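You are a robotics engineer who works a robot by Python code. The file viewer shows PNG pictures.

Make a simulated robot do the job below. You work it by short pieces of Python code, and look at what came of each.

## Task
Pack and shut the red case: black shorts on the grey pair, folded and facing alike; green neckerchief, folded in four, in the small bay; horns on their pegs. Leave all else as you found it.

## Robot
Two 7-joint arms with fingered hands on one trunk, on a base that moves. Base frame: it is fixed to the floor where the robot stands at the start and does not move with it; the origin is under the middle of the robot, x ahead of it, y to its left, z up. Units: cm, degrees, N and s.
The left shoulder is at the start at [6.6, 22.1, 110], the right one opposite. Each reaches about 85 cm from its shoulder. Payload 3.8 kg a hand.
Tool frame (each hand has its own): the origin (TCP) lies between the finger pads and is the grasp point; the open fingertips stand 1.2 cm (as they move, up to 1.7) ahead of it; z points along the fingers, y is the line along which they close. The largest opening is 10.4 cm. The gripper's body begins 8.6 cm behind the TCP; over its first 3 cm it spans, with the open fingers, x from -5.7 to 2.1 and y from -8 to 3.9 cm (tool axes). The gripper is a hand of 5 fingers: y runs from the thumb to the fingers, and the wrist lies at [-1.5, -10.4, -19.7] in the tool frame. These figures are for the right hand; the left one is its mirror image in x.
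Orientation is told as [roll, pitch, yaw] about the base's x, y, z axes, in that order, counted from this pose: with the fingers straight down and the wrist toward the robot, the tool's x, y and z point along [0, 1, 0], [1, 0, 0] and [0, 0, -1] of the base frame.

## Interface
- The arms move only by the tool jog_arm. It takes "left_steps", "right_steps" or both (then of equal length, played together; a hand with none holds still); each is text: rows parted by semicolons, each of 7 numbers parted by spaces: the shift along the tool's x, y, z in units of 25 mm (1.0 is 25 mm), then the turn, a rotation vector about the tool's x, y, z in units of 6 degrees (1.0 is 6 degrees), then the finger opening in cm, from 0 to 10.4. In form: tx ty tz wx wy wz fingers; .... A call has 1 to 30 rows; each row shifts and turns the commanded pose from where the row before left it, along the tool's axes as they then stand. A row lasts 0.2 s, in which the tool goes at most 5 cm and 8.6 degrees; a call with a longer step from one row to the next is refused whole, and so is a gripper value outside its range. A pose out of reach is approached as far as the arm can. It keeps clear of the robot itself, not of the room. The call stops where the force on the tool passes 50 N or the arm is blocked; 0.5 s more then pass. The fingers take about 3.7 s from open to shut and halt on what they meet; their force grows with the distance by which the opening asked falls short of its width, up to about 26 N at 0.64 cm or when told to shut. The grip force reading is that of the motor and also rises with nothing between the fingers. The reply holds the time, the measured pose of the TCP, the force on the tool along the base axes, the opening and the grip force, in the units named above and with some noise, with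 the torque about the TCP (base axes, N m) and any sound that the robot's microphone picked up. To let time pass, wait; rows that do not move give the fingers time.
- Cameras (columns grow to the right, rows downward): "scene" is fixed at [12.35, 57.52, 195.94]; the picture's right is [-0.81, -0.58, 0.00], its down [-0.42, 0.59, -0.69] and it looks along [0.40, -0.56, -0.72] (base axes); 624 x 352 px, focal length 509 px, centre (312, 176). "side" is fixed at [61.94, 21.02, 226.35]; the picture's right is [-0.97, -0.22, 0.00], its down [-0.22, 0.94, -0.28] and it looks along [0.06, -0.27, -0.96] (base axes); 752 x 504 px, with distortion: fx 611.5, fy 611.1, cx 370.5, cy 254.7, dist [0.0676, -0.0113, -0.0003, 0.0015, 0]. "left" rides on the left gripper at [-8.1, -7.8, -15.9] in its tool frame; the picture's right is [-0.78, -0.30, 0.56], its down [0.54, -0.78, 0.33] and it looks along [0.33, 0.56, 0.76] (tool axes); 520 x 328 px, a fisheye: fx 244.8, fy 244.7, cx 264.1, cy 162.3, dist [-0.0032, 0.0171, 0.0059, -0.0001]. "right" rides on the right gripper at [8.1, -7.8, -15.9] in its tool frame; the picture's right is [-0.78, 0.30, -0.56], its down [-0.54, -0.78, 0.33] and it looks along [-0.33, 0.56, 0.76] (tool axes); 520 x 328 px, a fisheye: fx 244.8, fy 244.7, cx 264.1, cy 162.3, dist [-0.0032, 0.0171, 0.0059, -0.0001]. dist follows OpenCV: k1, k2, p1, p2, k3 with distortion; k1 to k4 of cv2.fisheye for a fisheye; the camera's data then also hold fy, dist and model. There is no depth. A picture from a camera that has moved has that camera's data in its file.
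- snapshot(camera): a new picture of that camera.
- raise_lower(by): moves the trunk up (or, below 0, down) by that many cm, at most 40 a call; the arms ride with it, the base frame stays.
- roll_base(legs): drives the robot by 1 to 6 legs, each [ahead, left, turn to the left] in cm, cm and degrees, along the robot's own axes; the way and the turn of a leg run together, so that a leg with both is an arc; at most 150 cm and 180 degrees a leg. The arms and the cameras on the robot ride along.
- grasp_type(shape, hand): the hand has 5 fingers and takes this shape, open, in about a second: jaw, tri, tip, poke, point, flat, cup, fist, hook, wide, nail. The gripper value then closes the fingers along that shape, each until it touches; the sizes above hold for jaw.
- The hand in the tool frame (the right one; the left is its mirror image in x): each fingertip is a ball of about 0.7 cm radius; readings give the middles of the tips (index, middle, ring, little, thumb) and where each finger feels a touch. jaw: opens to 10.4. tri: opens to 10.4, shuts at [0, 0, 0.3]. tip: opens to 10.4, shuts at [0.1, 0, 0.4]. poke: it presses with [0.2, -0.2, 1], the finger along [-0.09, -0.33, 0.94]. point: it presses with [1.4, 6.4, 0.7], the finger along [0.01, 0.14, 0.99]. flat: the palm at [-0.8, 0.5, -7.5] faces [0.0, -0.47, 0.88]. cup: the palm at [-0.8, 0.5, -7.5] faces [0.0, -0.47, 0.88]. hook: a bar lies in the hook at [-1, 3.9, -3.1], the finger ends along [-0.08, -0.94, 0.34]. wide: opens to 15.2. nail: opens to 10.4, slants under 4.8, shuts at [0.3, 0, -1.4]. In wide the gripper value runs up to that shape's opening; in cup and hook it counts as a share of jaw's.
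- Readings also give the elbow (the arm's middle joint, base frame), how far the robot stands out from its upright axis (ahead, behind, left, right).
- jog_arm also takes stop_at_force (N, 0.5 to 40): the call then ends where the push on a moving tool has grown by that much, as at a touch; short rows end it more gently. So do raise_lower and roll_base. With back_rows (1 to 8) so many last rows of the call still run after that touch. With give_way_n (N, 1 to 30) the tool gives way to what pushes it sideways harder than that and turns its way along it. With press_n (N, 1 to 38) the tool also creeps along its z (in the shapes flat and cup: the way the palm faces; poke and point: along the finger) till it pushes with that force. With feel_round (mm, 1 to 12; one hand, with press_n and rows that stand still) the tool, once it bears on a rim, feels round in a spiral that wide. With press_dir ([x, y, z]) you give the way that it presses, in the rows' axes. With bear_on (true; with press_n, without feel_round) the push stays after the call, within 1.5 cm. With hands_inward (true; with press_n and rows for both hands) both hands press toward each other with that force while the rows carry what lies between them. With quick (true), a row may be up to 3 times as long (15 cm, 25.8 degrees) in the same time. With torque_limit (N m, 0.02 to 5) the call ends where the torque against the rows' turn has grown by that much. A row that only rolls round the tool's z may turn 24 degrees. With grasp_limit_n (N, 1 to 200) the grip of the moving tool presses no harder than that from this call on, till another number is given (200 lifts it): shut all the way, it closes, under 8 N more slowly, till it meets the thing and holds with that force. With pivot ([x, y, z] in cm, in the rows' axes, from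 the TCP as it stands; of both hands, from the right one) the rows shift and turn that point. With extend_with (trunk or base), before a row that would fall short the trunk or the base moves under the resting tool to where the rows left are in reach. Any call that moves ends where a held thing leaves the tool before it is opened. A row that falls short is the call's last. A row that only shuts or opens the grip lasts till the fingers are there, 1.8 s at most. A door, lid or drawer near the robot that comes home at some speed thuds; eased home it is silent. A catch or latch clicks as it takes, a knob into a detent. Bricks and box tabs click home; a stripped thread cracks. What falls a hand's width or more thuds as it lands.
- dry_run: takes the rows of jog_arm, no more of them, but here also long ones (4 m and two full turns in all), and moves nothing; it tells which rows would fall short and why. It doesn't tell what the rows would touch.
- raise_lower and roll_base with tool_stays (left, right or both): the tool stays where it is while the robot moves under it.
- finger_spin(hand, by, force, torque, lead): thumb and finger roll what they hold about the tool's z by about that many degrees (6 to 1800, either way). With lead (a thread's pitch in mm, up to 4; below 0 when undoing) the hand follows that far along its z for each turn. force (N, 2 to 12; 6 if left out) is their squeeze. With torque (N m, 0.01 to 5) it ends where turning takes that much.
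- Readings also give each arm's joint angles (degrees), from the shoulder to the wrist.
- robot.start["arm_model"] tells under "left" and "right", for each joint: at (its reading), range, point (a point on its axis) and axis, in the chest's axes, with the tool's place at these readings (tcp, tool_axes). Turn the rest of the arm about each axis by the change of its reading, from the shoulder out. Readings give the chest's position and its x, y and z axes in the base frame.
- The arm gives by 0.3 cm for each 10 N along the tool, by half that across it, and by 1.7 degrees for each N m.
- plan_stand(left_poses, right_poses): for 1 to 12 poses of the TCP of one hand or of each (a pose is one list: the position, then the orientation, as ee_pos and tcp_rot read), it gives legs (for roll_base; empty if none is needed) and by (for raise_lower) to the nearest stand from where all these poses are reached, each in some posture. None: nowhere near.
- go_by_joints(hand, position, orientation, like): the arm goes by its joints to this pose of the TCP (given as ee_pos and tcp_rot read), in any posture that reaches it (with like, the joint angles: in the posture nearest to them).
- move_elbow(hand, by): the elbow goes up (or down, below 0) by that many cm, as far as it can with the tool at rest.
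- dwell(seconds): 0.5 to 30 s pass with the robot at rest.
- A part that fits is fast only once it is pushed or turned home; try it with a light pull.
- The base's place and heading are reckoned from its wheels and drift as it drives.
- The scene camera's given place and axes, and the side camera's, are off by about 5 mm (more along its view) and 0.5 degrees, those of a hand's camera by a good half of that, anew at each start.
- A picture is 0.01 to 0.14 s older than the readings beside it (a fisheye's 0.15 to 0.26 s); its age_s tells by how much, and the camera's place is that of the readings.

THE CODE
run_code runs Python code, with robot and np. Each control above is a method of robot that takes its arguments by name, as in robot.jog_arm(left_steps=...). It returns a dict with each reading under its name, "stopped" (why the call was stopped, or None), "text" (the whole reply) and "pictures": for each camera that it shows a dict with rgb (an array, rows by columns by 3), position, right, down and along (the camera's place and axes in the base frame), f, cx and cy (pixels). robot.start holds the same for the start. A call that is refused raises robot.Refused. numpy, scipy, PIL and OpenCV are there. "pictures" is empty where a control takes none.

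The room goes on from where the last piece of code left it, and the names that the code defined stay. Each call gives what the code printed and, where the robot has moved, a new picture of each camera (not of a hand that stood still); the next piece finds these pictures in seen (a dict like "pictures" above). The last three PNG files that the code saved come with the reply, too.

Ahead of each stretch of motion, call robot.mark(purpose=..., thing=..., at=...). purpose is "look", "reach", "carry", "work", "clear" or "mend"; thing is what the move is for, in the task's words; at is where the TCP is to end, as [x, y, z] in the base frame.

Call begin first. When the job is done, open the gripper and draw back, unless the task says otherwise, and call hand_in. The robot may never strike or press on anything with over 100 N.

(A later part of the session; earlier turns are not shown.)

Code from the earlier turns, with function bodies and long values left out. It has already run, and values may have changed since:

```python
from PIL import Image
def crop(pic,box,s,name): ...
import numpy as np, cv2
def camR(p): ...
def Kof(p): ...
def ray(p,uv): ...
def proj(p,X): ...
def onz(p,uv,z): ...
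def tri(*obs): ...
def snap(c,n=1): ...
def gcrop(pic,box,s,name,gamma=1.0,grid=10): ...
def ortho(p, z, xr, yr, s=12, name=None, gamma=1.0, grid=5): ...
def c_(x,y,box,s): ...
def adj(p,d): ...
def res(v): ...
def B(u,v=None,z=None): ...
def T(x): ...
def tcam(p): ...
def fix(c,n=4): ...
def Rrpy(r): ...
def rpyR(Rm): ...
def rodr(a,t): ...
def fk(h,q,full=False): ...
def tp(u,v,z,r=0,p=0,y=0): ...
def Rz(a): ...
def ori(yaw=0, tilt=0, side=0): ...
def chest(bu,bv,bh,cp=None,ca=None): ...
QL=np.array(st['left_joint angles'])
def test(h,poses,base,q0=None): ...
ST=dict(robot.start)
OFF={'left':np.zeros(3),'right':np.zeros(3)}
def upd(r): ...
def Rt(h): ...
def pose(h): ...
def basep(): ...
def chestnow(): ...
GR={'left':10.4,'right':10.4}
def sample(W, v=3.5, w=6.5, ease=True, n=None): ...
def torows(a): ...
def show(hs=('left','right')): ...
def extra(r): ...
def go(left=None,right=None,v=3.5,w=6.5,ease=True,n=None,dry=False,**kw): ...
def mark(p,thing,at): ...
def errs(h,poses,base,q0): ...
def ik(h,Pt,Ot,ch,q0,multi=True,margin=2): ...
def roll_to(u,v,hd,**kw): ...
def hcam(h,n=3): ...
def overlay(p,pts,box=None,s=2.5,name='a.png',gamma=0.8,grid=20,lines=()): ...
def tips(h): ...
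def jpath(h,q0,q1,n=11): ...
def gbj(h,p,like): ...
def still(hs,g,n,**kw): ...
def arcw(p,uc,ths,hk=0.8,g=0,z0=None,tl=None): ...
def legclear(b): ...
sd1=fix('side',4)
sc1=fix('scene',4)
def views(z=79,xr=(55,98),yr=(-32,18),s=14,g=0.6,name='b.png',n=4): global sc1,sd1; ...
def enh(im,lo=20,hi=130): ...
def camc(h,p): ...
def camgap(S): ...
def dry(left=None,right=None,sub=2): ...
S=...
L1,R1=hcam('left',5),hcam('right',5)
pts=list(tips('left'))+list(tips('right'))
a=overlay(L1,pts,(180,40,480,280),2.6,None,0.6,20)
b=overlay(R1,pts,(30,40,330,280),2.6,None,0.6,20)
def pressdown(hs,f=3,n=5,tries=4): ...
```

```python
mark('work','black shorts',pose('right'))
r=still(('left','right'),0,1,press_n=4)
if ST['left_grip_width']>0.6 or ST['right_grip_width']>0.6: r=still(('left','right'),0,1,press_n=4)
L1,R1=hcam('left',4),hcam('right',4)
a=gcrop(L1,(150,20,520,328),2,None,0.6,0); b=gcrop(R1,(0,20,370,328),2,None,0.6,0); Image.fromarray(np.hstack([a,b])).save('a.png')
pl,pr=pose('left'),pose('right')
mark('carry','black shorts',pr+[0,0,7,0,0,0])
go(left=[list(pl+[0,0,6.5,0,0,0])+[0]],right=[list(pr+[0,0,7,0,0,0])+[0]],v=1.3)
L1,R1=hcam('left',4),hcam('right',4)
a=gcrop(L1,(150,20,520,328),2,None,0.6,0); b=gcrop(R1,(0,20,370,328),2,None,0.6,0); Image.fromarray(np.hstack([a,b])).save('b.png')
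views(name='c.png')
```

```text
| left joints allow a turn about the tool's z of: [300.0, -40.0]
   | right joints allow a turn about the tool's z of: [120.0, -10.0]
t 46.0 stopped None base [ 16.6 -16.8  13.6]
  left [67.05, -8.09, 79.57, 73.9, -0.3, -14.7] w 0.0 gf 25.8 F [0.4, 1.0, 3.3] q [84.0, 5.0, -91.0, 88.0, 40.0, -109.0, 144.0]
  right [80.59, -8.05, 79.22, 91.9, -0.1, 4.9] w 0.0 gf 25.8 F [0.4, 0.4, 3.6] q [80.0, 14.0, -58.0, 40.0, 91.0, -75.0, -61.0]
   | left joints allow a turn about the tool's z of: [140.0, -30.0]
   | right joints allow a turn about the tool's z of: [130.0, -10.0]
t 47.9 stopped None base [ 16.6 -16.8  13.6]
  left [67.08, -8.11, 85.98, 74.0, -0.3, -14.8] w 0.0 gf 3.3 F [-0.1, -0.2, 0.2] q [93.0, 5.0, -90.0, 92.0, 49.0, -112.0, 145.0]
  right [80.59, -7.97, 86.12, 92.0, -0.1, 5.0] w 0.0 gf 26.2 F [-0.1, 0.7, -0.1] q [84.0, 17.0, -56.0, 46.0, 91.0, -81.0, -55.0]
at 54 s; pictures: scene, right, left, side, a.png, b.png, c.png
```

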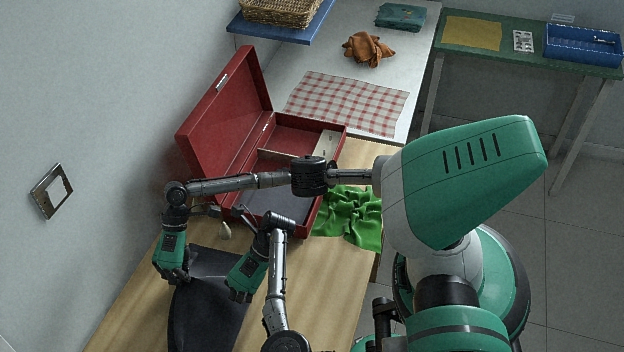

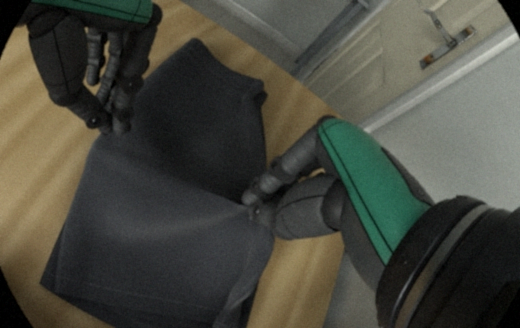

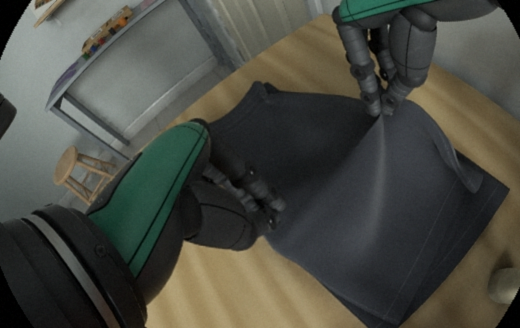

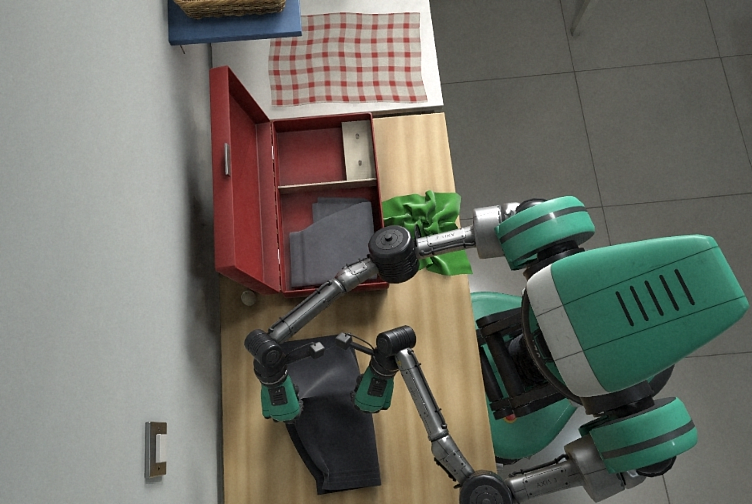

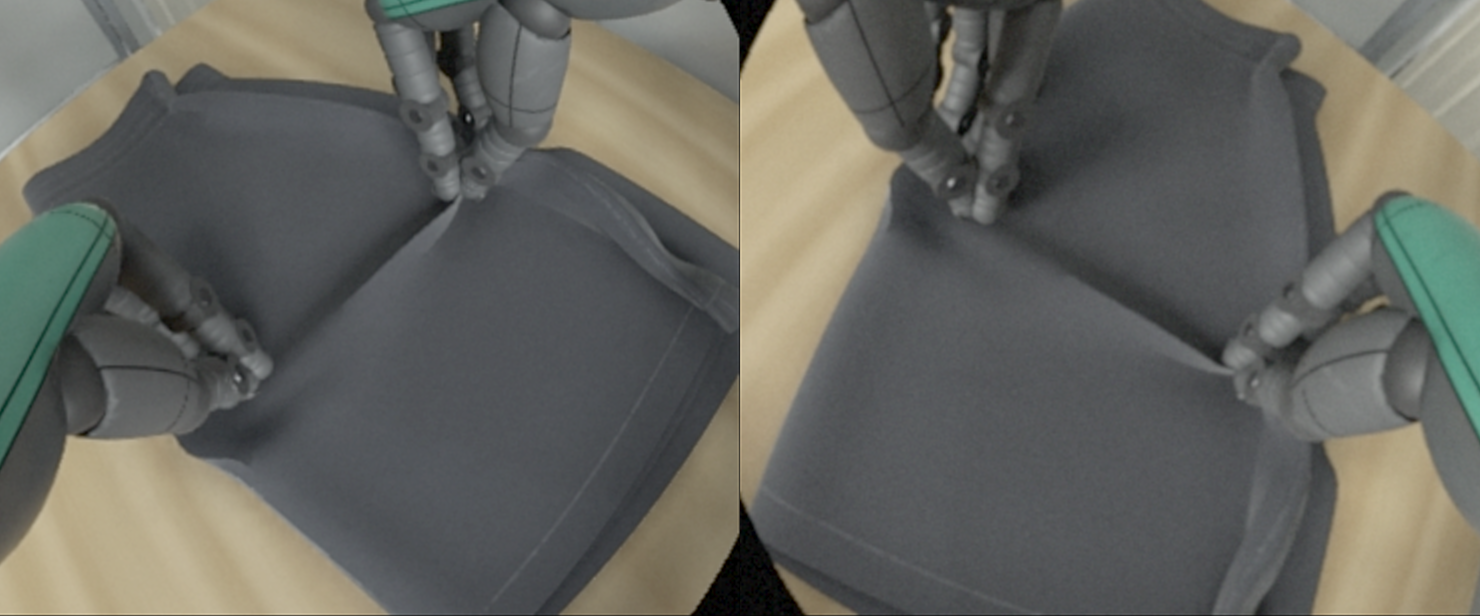

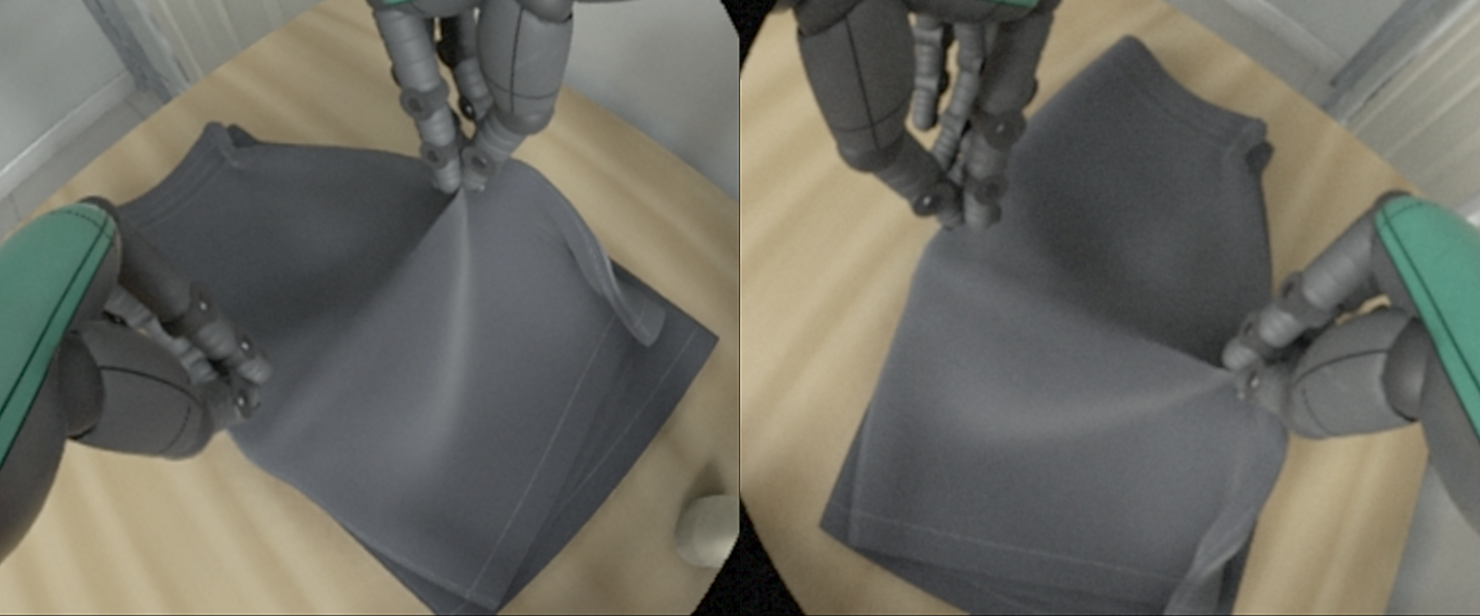

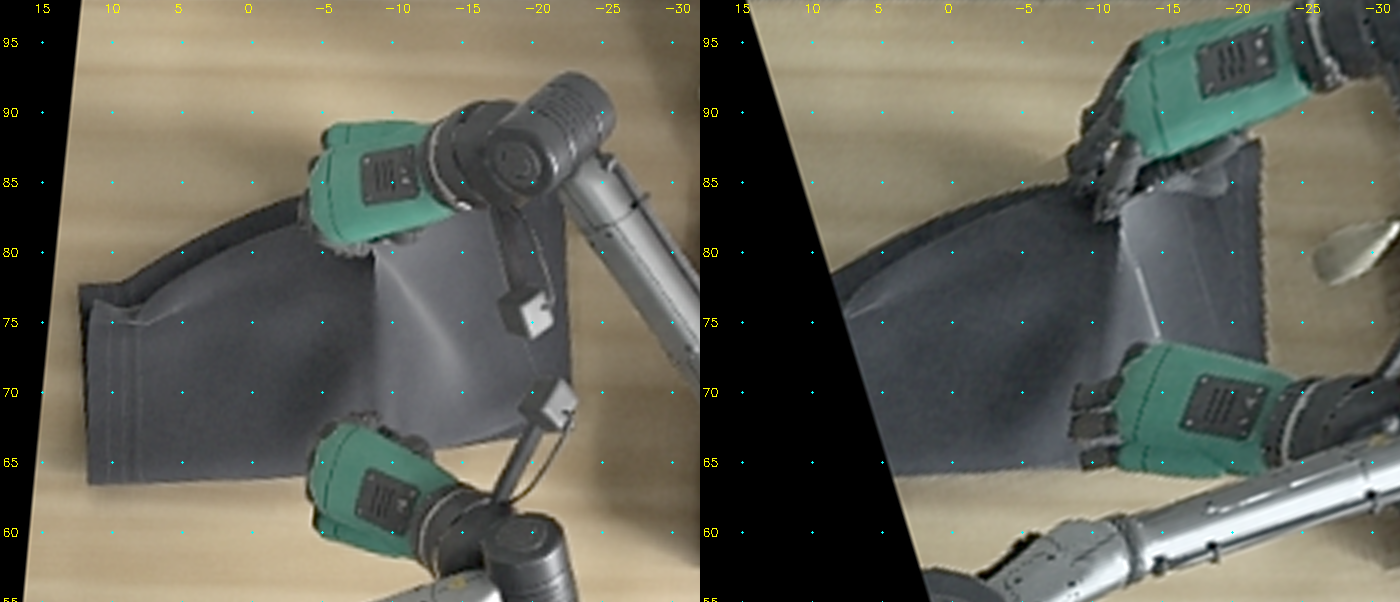

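```python
mark('mend','black shorts',(80.6,-7.7,80.5))
pl=pose('left')
go(left=[[66,-3,87.5,55,0,-10,2.5]],right=[[80.6,-7.8,80.6,92,0,5,0]],v=1.3,w=4)
r=still(('right',),4.2,1)
go(left=[[64.5,4,87,30,2,-4,4.5]],right=[[79.5,-6,88,85,0,3,4.5]],v=2,w=6)
L1,R1=hcam('left',5),hcam('right',5)
a=ortho(L1,78.9,(58,94),(-26,18),16,None,0.7); b=ortho(R1,78.9,(58,94),(-26,18),16,None,0.7); Image.fromarray(np.hstack([a,b])).save('a.png')
views()
```

```text
| left joints allow a turn about the tool's z of: [100.0, -60.0]
   | right joints allow a turn about the tool's z of: [150.0, -10.0]
t 55.8 stopped None base [ 16.6 -16.8  13.6]
  left [66.0, -3.01, 87.5, 54.9, 0.2, -10.1] w 2.34 gf 0.1 F [0.1, -0.3, 0.2] q [97.0, 20.0, -92.0, 106.0, 50.0, -103.0, 126.0]
  right [80.65, -7.8, 80.53, 92.0, -0.1, 5.0] w 0.0 gf 25.9 F [0.0, 0.4, 0.9] q [80.0, 14.0, -56.0, 41.0, 90.0, -77.0, -60.0]
   | right joints allow a turn about the tool's z of: [150.0, -10.0]
t 57.0 stopped None base [ 16.6 -16.8  13.6]
  right [80.67, -7.81, 80.53, 91.9, -0.1, 5.0] w 4.14 gf 0.0 F [-0.1, 0.6, 0.4] q [80.0, 14.0, -56.0, 41.0, 90.0, -77.0, -60.0]
   | left joints allow a turn about the tool's z of: [240.0, -90.0]
   | right joints allow a turn about the tool's z of: [150.0, -20.0]
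t 58.8 stopped None base [ 16.6 -16.8  13.6]
  left [64.44, 4.01, 87.02, 29.9, 1.9, -4.0] w 4.38 gf 0.0 F [0.3, -0.4, 0.0] q [100.0, 40.0, -96.0, 118.0, 47.0, -86.0, 99.0]
  right [79.51, -6.0, 88.01, 84.8, 0.1, 3.2] w 4.32 gf 0.1 F [0.2, 0.8, 0.2] q [83.0, 20.0, -57.0, 59.0, 87.0, -76.0, -40.0]
at 59 s; pictures: scene, right, left, side, a.png, b.png
```

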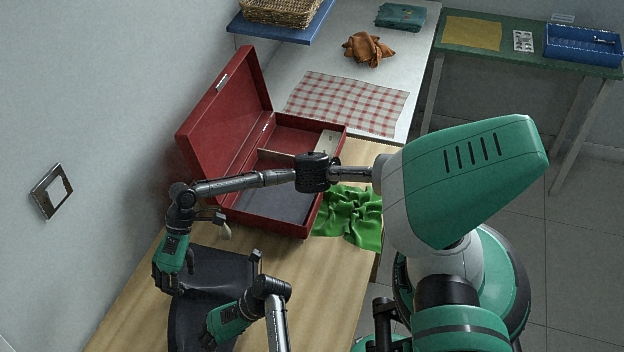

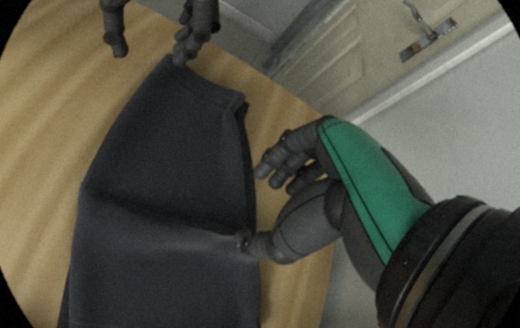

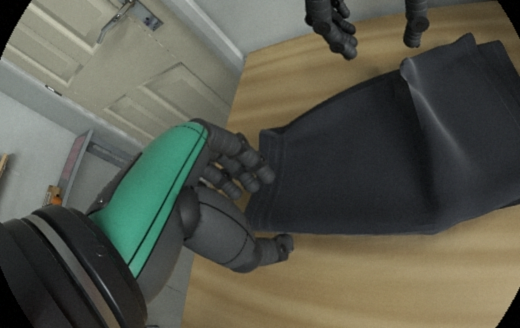

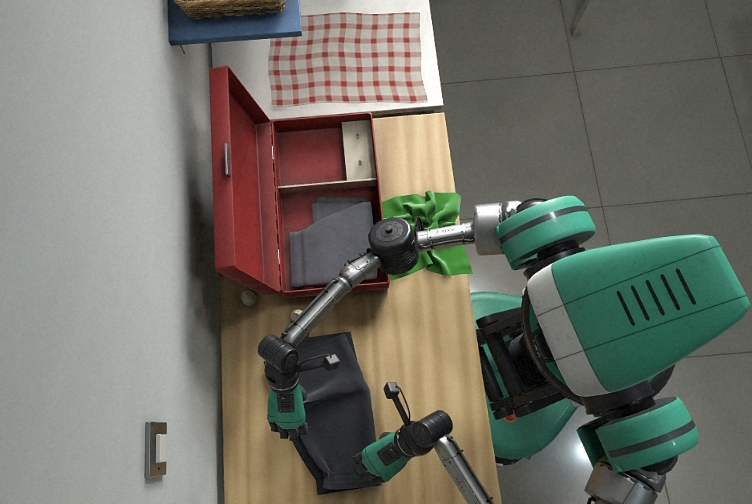

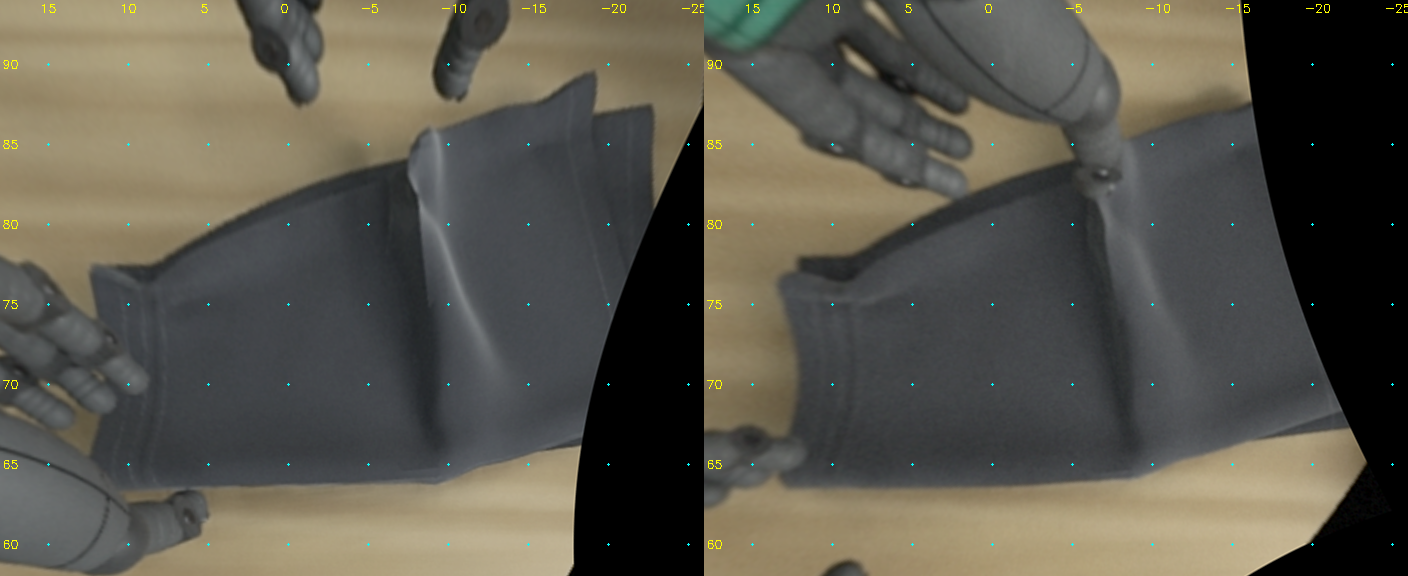

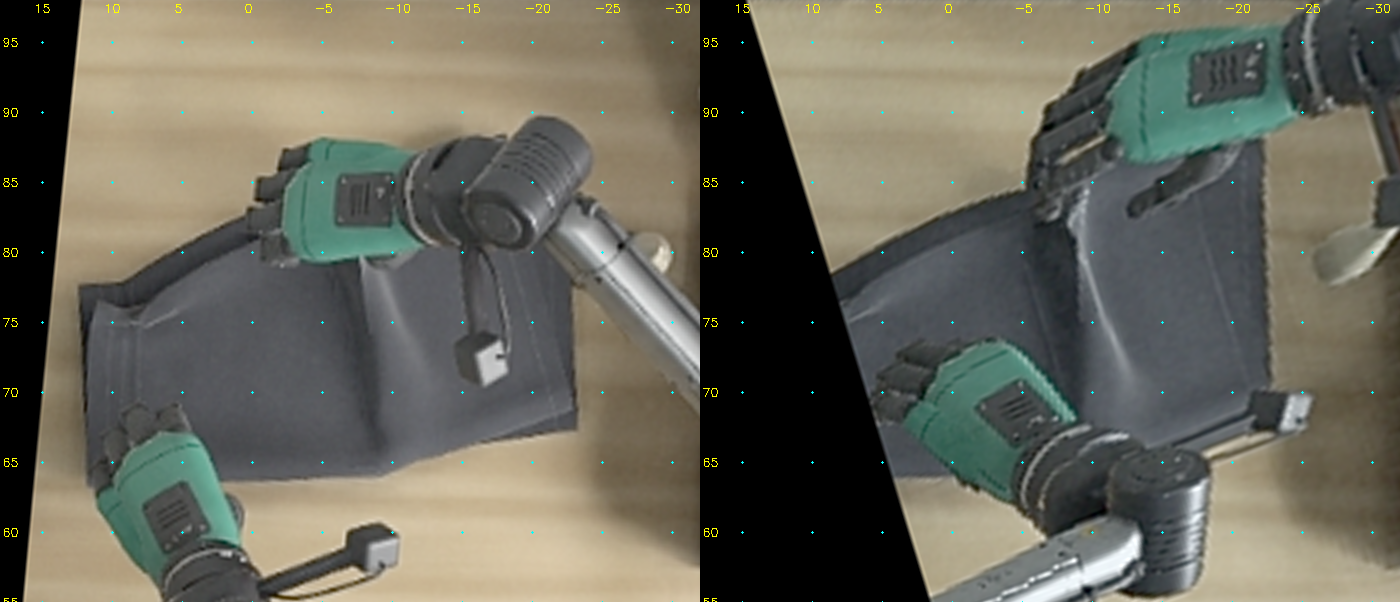

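```python
mark('reach','black shorts',(73.6,10.7,79.2))
Lw=[[58,12,90,15,5,0,4.5],[54,17,93,0,10,0,4.5]]; Rw=[[76,4,87.5,86,0,1,5],[73.6,10.7,83.6,86,-1.5,0,5]]
dry(left=Lw+[Lw[-1]]*3,right=Rw+[[73.6,10.7,79,86,-1.5,0,5],[71,0,98,80,0,0,0],[68,-15,118,60,0,0,0]],sub=3)
go(left=Lw,right=Rw,v=2.5)
R1=hcam('right',6); views()
Image.fromarray(np.hstack([ortho(R1,78.7,(58,88),(-6,22),22,None,0.7),overlay(R1,list(tips('right'))+list(tips('right')-[0,0,4.5]),(150,80,370,300),3,None,0.6)])).save('a.png')
```

```text
15 rows: every row is in reach
   | left joints allow a turn about the tool's z of: [220.0, 0.0]
   | right joints allow a turn about the tool's z of: [100.0, -10.0]
t 61.4 stopped None base [ 16.6 -16.8  13.6]
  left [53.98, 16.95, 92.96, 0.3, 10.2, -0.1] w 4.38 gf 0.1 F [0.0, -0.2, 0.1] q [106.0, 91.0, -94.0, 143.0, 57.0, -56.0, 49.0]
  right [73.48, 10.67, 83.58, 86.3, -1.5, 0.1] w 4.89 gf 0.0 F [0.3, 0.4, 0.4] q [86.0, -3.0, -69.0, 44.0, 83.0, -63.0, -33.0]
at 61 s; pictures: scene, right, left, side, b.png, a.png
```

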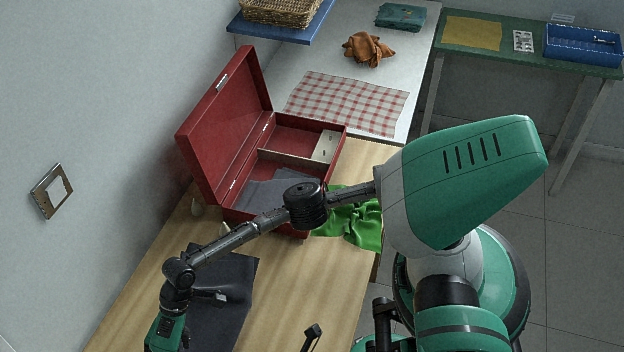

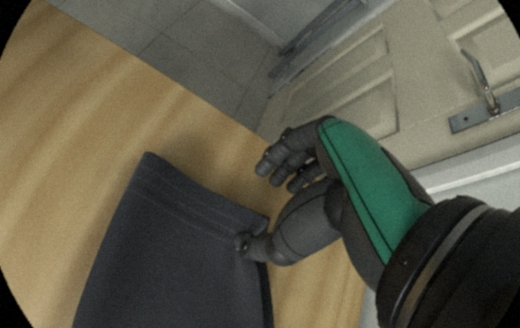

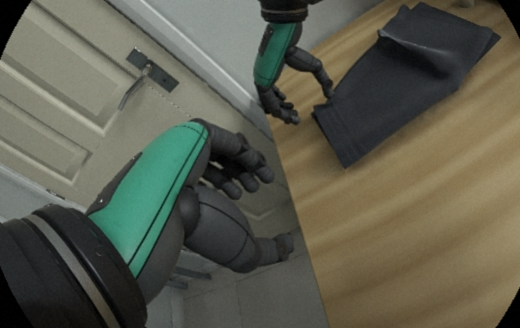

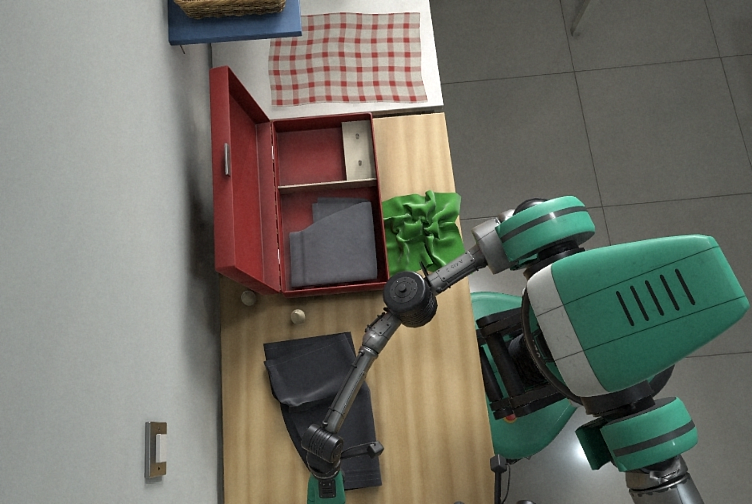

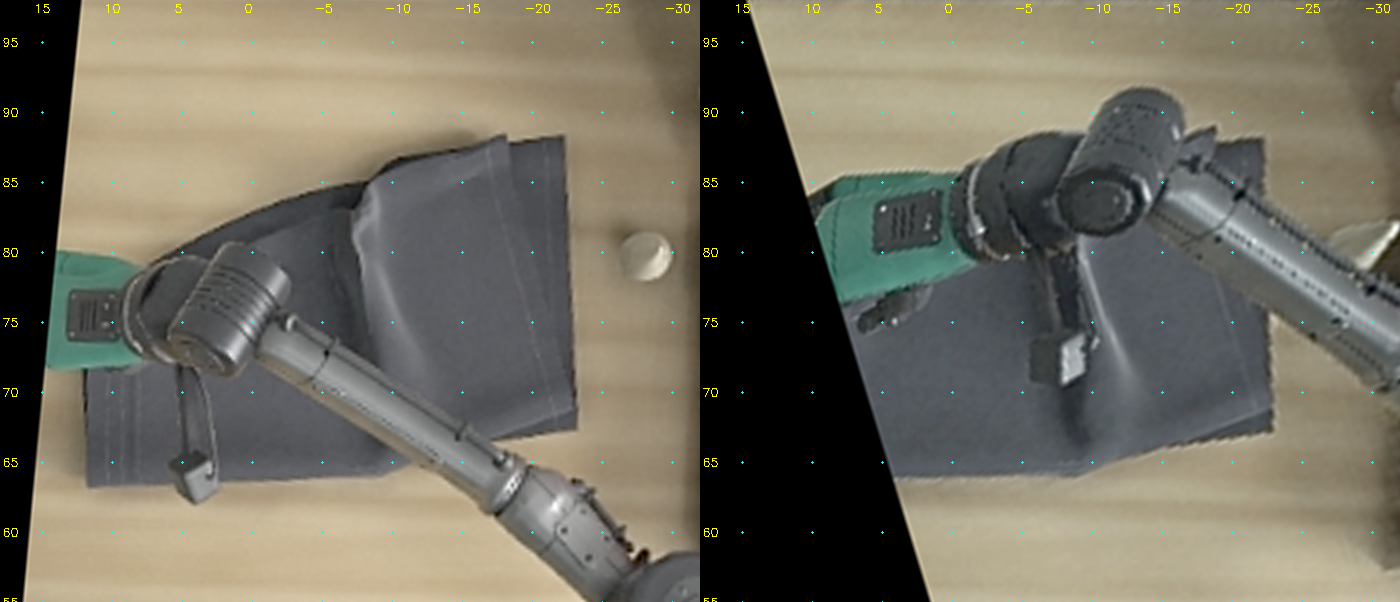

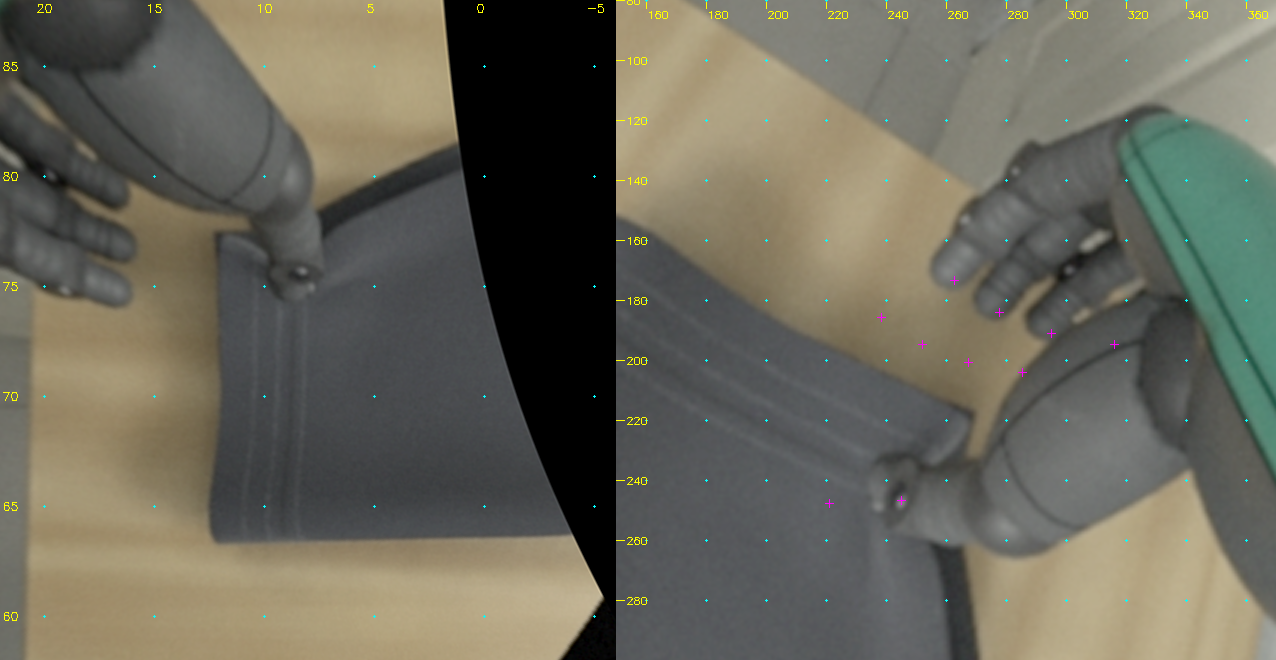

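```python
go(right=[[73.5,10.5,79.9,86,-1.5,0,5]],v=1.5)
pressdown(('right',),5,6)
def scoop(hs,sign,f=5,frac=1.0,step=0.5):
    # close while shifting along tool y, so that one side stays put: sign -1 keeps the thumb still, +1 the fingers
    if not isinstance(sign,dict): sign={h:sign for h in hs}
    n=int(np.ceil(max(GR[h] for h in hs)/step)); kw={}
    for h in hs:
        g=np.linspace(GR[h],0,n+1)
        kw[h+'_steps']=';'.join(['0 %.4f 0 0 0 0 %.2f'%(sign[h]*frac*(g[i]-g[i+1])/2/2.5,g[i+1]) for i in range(n)]+['0 0 0 0 0 0 0']*2); GR[h]=0
    r=upd(robot.jog_arm(press_n=f,**kw)); extra(r); show(hs)
    for h in hs: print(ST[h+'_fingertips'])
    return r
mark('work','black shorts',(73.3,8.3,79.2))
scoop(('right',),-1,5,0.85)
L1,R1=hcam('left',5),hcam('right',5)
a=gcrop(R1,(110,110,360,310),3.5,None,0.6,0); b=gcrop(L1,(260,60,390,180),700/120,None,0.6,0); Image.fromarray(np.hstack([a,b[:700]])).save('a.png')
```

```text
| right joints allow a turn about the tool's z of: [100.0, -10.0]
t 62.6 stopped None base [ 16.6 -16.8  13.6]
  right [73.53, 10.52, 79.95, 85.8, -1.4, -0.3] w 4.89 gf 0.0 F [0.3, 0.2, 0.5] q [87.0, -2.0, -79.0, 42.0, 91.0, -56.0, -35.0]
   | right_touch: [[1.0, 3.43, 1.19], -, -, -, -]
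   | right joints allow a turn about the tool's z of: [100.0, -10.0]
t 65.4 stopped None base [ 16.6 -16.8  13.6]
  right [73.58, 10.49, 78.95, 85.7, -1.5, -0.4] w 5.04 gf 0.0 F [0.1, 0.6, 4.9] q [86.0, -3.0, -79.0, 41.0, 91.0, -56.0, -36.0]
   | right joints allow a turn about the tool's z of: [110.0, -20.0]
t 68.4 stopped None base [ 16.6 -16.8  13.6]
  right [73.41, 8.48, 79.05, 85.7, -1.1, -0.5] w 0.93 gf 26.5 F [0.4, 1.9, 5.9] q [85.0, 3.0, -79.0, 50.0, 90.0, -55.0, -33.0]
[[0.57, 1.37, 0.35], [-1.07, 1.27, 0.34], [-2.83, 0.95, 0.05], [-4.35, 0.95, -1.16], [0.14, 0.24, -0.29]]
at 69 s; pictures: scene, right, side, a.png
```

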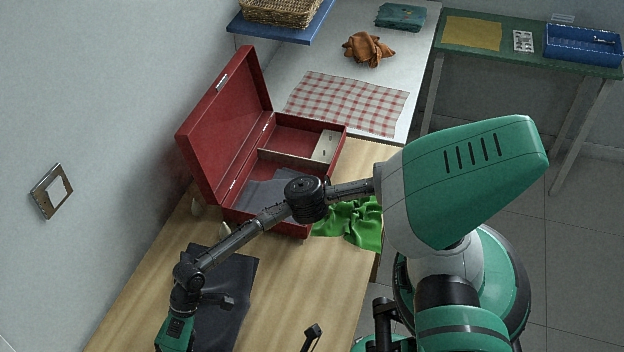

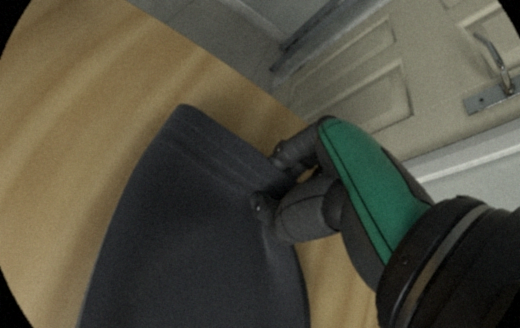

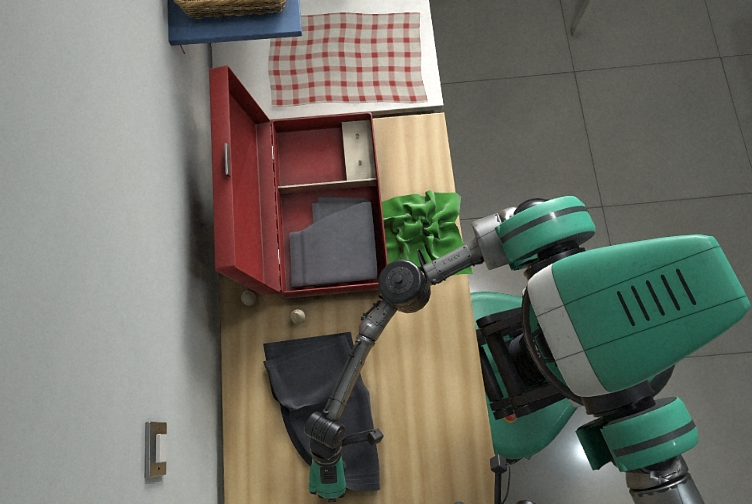

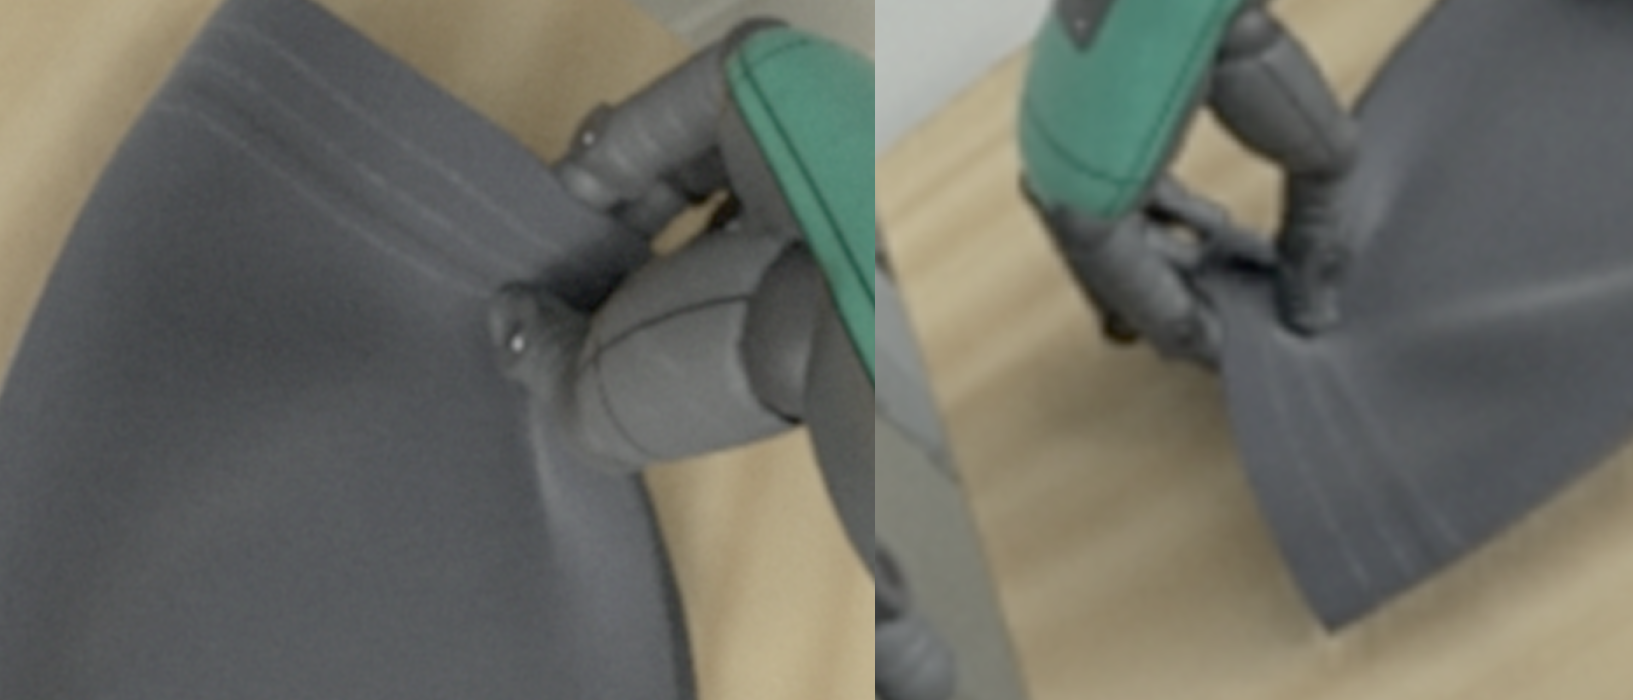

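```python
mark('carry','black shorts',(73.4,-1,96))
go(right=[[73.4,7.6,82.5,86,-2,0,0],[73.4,4.3,89,86,-4,0,0],[73.4,-1,96,86,-5,0,0]],v=1.8)
L1,R1=hcam('left',5),hcam('right',5)
gcrop(L1,(220,0,520,240),4,'a.png',0.6,0); print(ST['right_fingertips'])
```

```text
| right joints allow a turn about the tool's z of: [150.0, -40.0]
t 71.8 stopped None base [ 16.6 -16.8  13.6]
  right [73.47, -1.01, 95.78, 86.3, -5.4, 0.5] w 0.75 gf 25.4 F [0.3, 0.8, 0.0] q [98.0, 20.0, -73.0, 69.0, 95.0, -75.0, -24.0]
[[0.75, 1.41, 0.47], [-1.05, 1.14, 0.36], [-2.71, 0.64, -0.01], [-4.29, 0.98, -1.24], [0.09, 0.18, -0.24]]
at 72 s; pictures: scene, right, side, a.png
```

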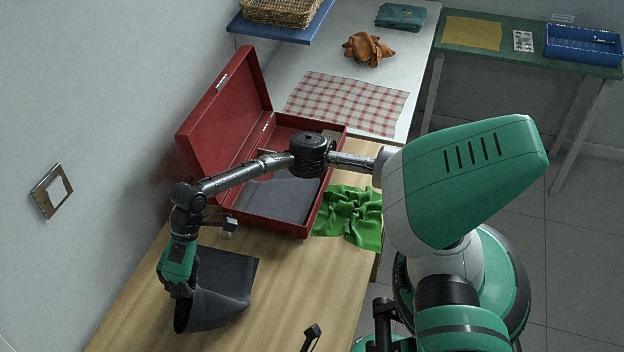

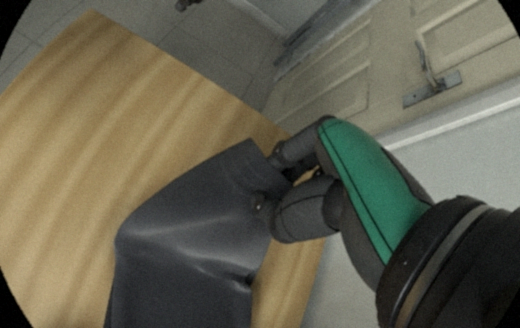

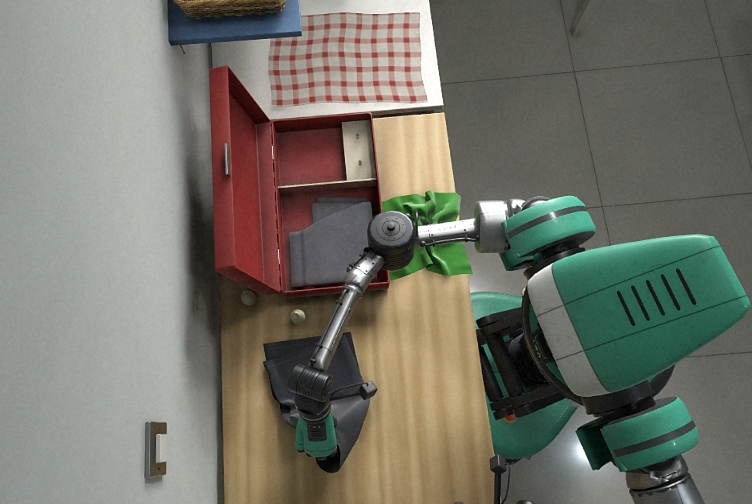

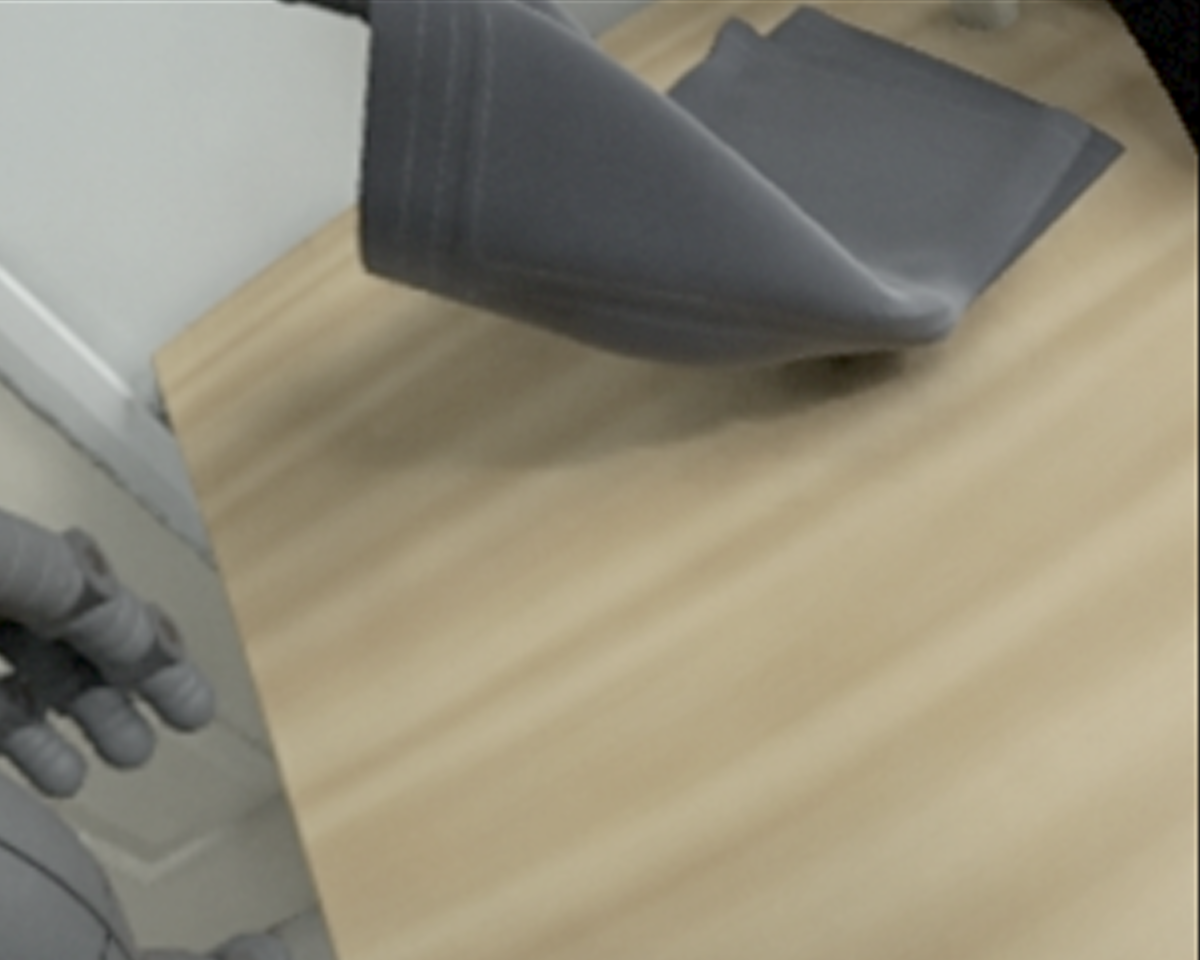

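```python
sd1=fix('side',6); sc1=fix('scene',6)
a=gcrop(sd1,(255,325,395,485),5,None,0.5,10); b=gcrop(sc1,(145,192,285,352),5,None,0.5,10); Image.fromarray(np.hstack([a,b])).save('a.png')
gcrop(R1,(90,110,330,328),4,'b.png',0.55,20)
gcrop(L1,(260,0,520,140),4,'c.png',0.55,20)
```

```text
at 72 s; pictures: a.png, b.png, c.png
```

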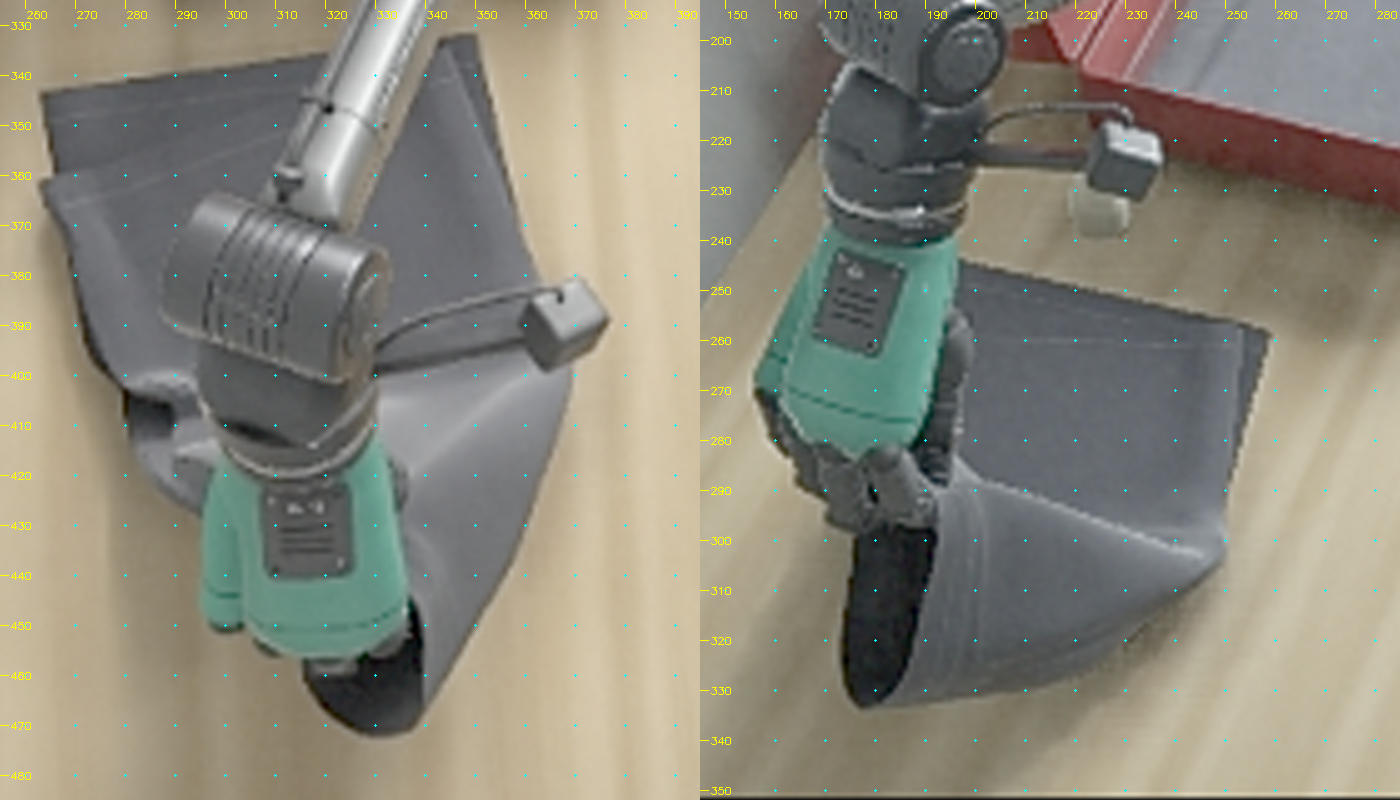

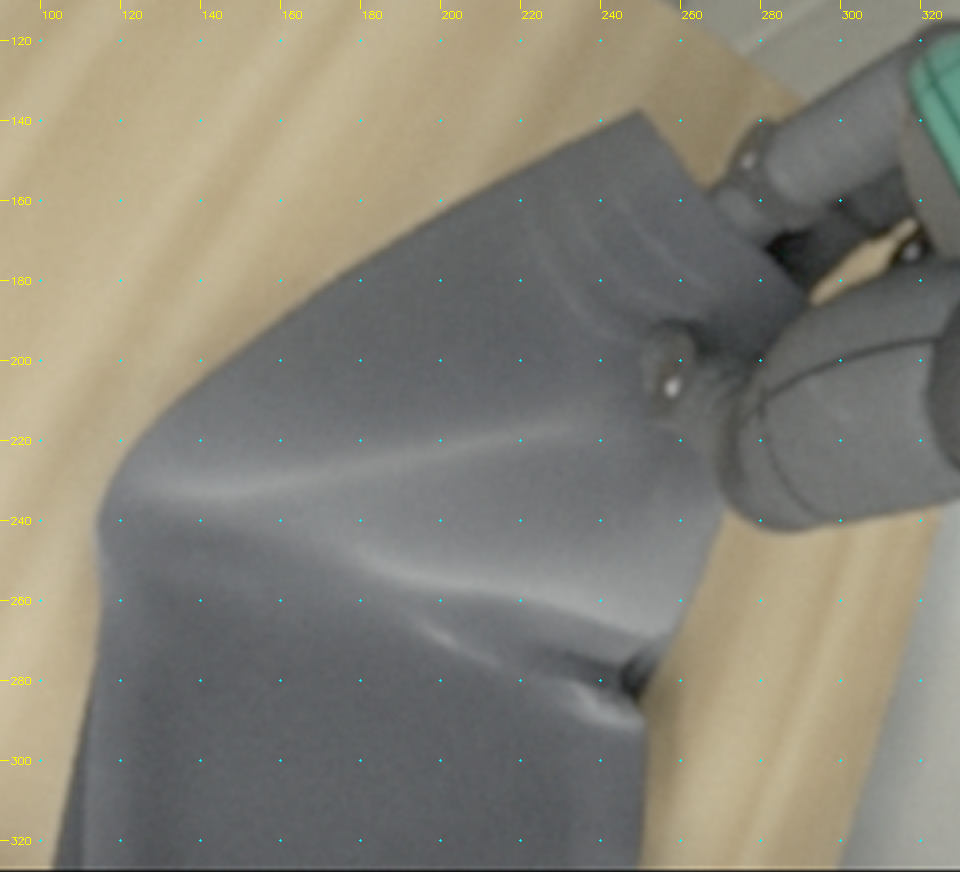

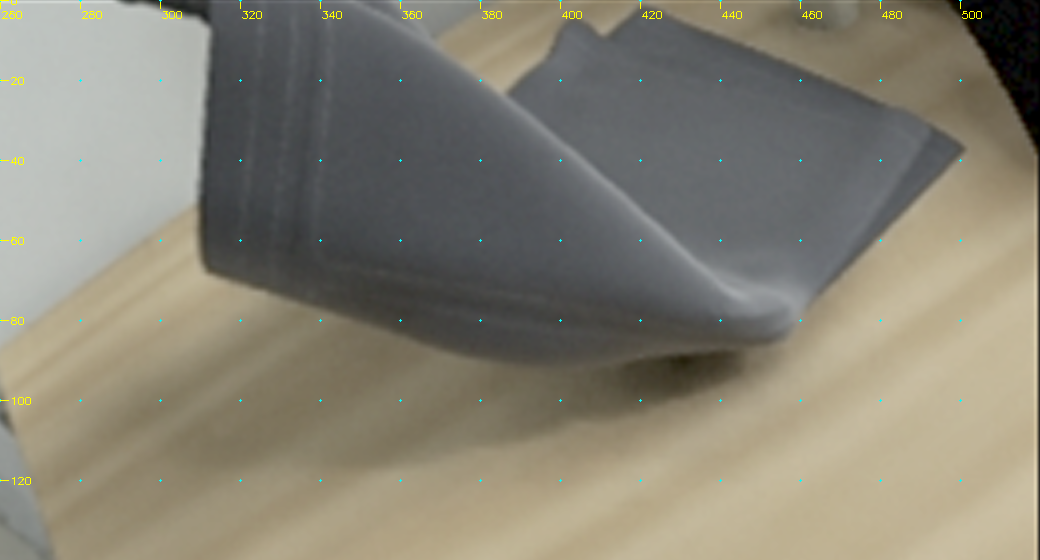

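```python
print('corner',tri((L1,(311.5,67.5)),(R1,(249.5,137.5)),(sc1,(179,333))),tri((sc1,(178,333.5)),(sd1,(332,472))))
print('seam at waistband',tri((L1,(337,66)),(sc1,(197,324))))
print('crotch',tri((L1,(457,80)),(sc1,(249.5,302)),(sd1,(369.5,400))))
for z in (84,86,88,90): print(z,onz(sc1,(173.5,322),z).round(1),onz(sc1,(189,312),z).round(1),onz(sd1,(316,459),z).round(1),onz(sd1,(339.5,458),z).round(1))
```

```text
corner (array([72.96,  7.81, 89.39]), [0.59, 0.6, 0.75]) (array([73.71,  7.75, 89.24]), [0.33, 0.33])
seam at waistband (array([71.37,  4.23, 87.92]), [0.2, 0.2])
crotch (array([63.54, -7.61, 81.8 ]), [1.15, 0.38, 1.18])
84 [78.6  3.5 84. ] [76.2  0.  84. ] [77.   4.8 84. ] [71.9  5.1 84. ]
86 [77.7  4.3 86. ] [75.4  0.9 86. ] [76.9  4.8 86. ] [71.8  5.1 86. ]
88 [76.8  5.2 88. ] [74.5  1.8 88. ] [76.7  4.7 88. ] [71.7  5.  88. ]
90 [75.9  6.  90. ] [73.7  2.7 90. ] [76.6  4.6 90. ] [71.6  4.9 90. ]
at 72 s; pictures: none, as the robot has not moved
```

```python
Rw=[[73,-6,106,86,-5,0,0],[71,-11,118.5,80,-5,0,0]]
Lw=[[60,14,100,0,5,-25,5.5],[63,9,109,0,0,-60,6]]
dry(left=Lw,right=Rw,sub=5)
ch=chestnow()
print(errs('left',[(70,-3,111,0,0,-60),(70,-3,111,0,0,-85),(70,-3,111,20,0,-85),(70,-3,111,-20,0,-85)],(16.6,-16.8,13.6),QL))
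mark('carry','black shorts',(71,-11,118.5))
go(left=Lw,right=Rw,v=2.2,w=5)
L1,R1=hcam('left',5),hcam('right',5); sd1=fix('side',5); sc1=fix('scene',5)
a=gcrop(sd1,(255,270,435,450),4,None,0.5,10); b=gcrop(sc1,(105,150,285,330),4,None,0.5,10); Image.fromarray(np.hstack([a,b])).save('a.png')
a=gcrop(L1,(140,0,520,328),2.1,None,0.55,20); b=gcrop(R1,(0,0,380,328),2.1,None,0.55,20); Image.fromarray(np.hstack([a,b])).save('b.png')
```

```text
10 rows: every row is in reach
0.0(e102,w-59) 0.0(e103,w-49) 0.0(e120,w-45) 0.0(e81,w-72)
   | left joints allow a turn about the tool's z of: [130.0, -140.0]
   | right joints allow a turn about the tool's z of: [150.0, -40.0]
t 75.2 stopped None base [ 16.6 -16.8  13.6]
  left [63.07, 8.98, 108.98, -0.2, -0.0, -59.9] w 6.0 gf 0.0 F [-0.3, -0.4, 0.0] q [103.0, 73.0, -79.0, 108.0, 131.0, -44.0, 31.0]
  right [71.0, -11.0, 118.44, 80.1, -5.3, -0.3] w 0.75 gf 26.1 F [0.3, 0.8, -1.0] q [119.0, 26.0, -63.0, 67.0, 103.0, -97.0, -17.0]
at 81 s; pictures: scene, right, left, side, a.png, b.png
```

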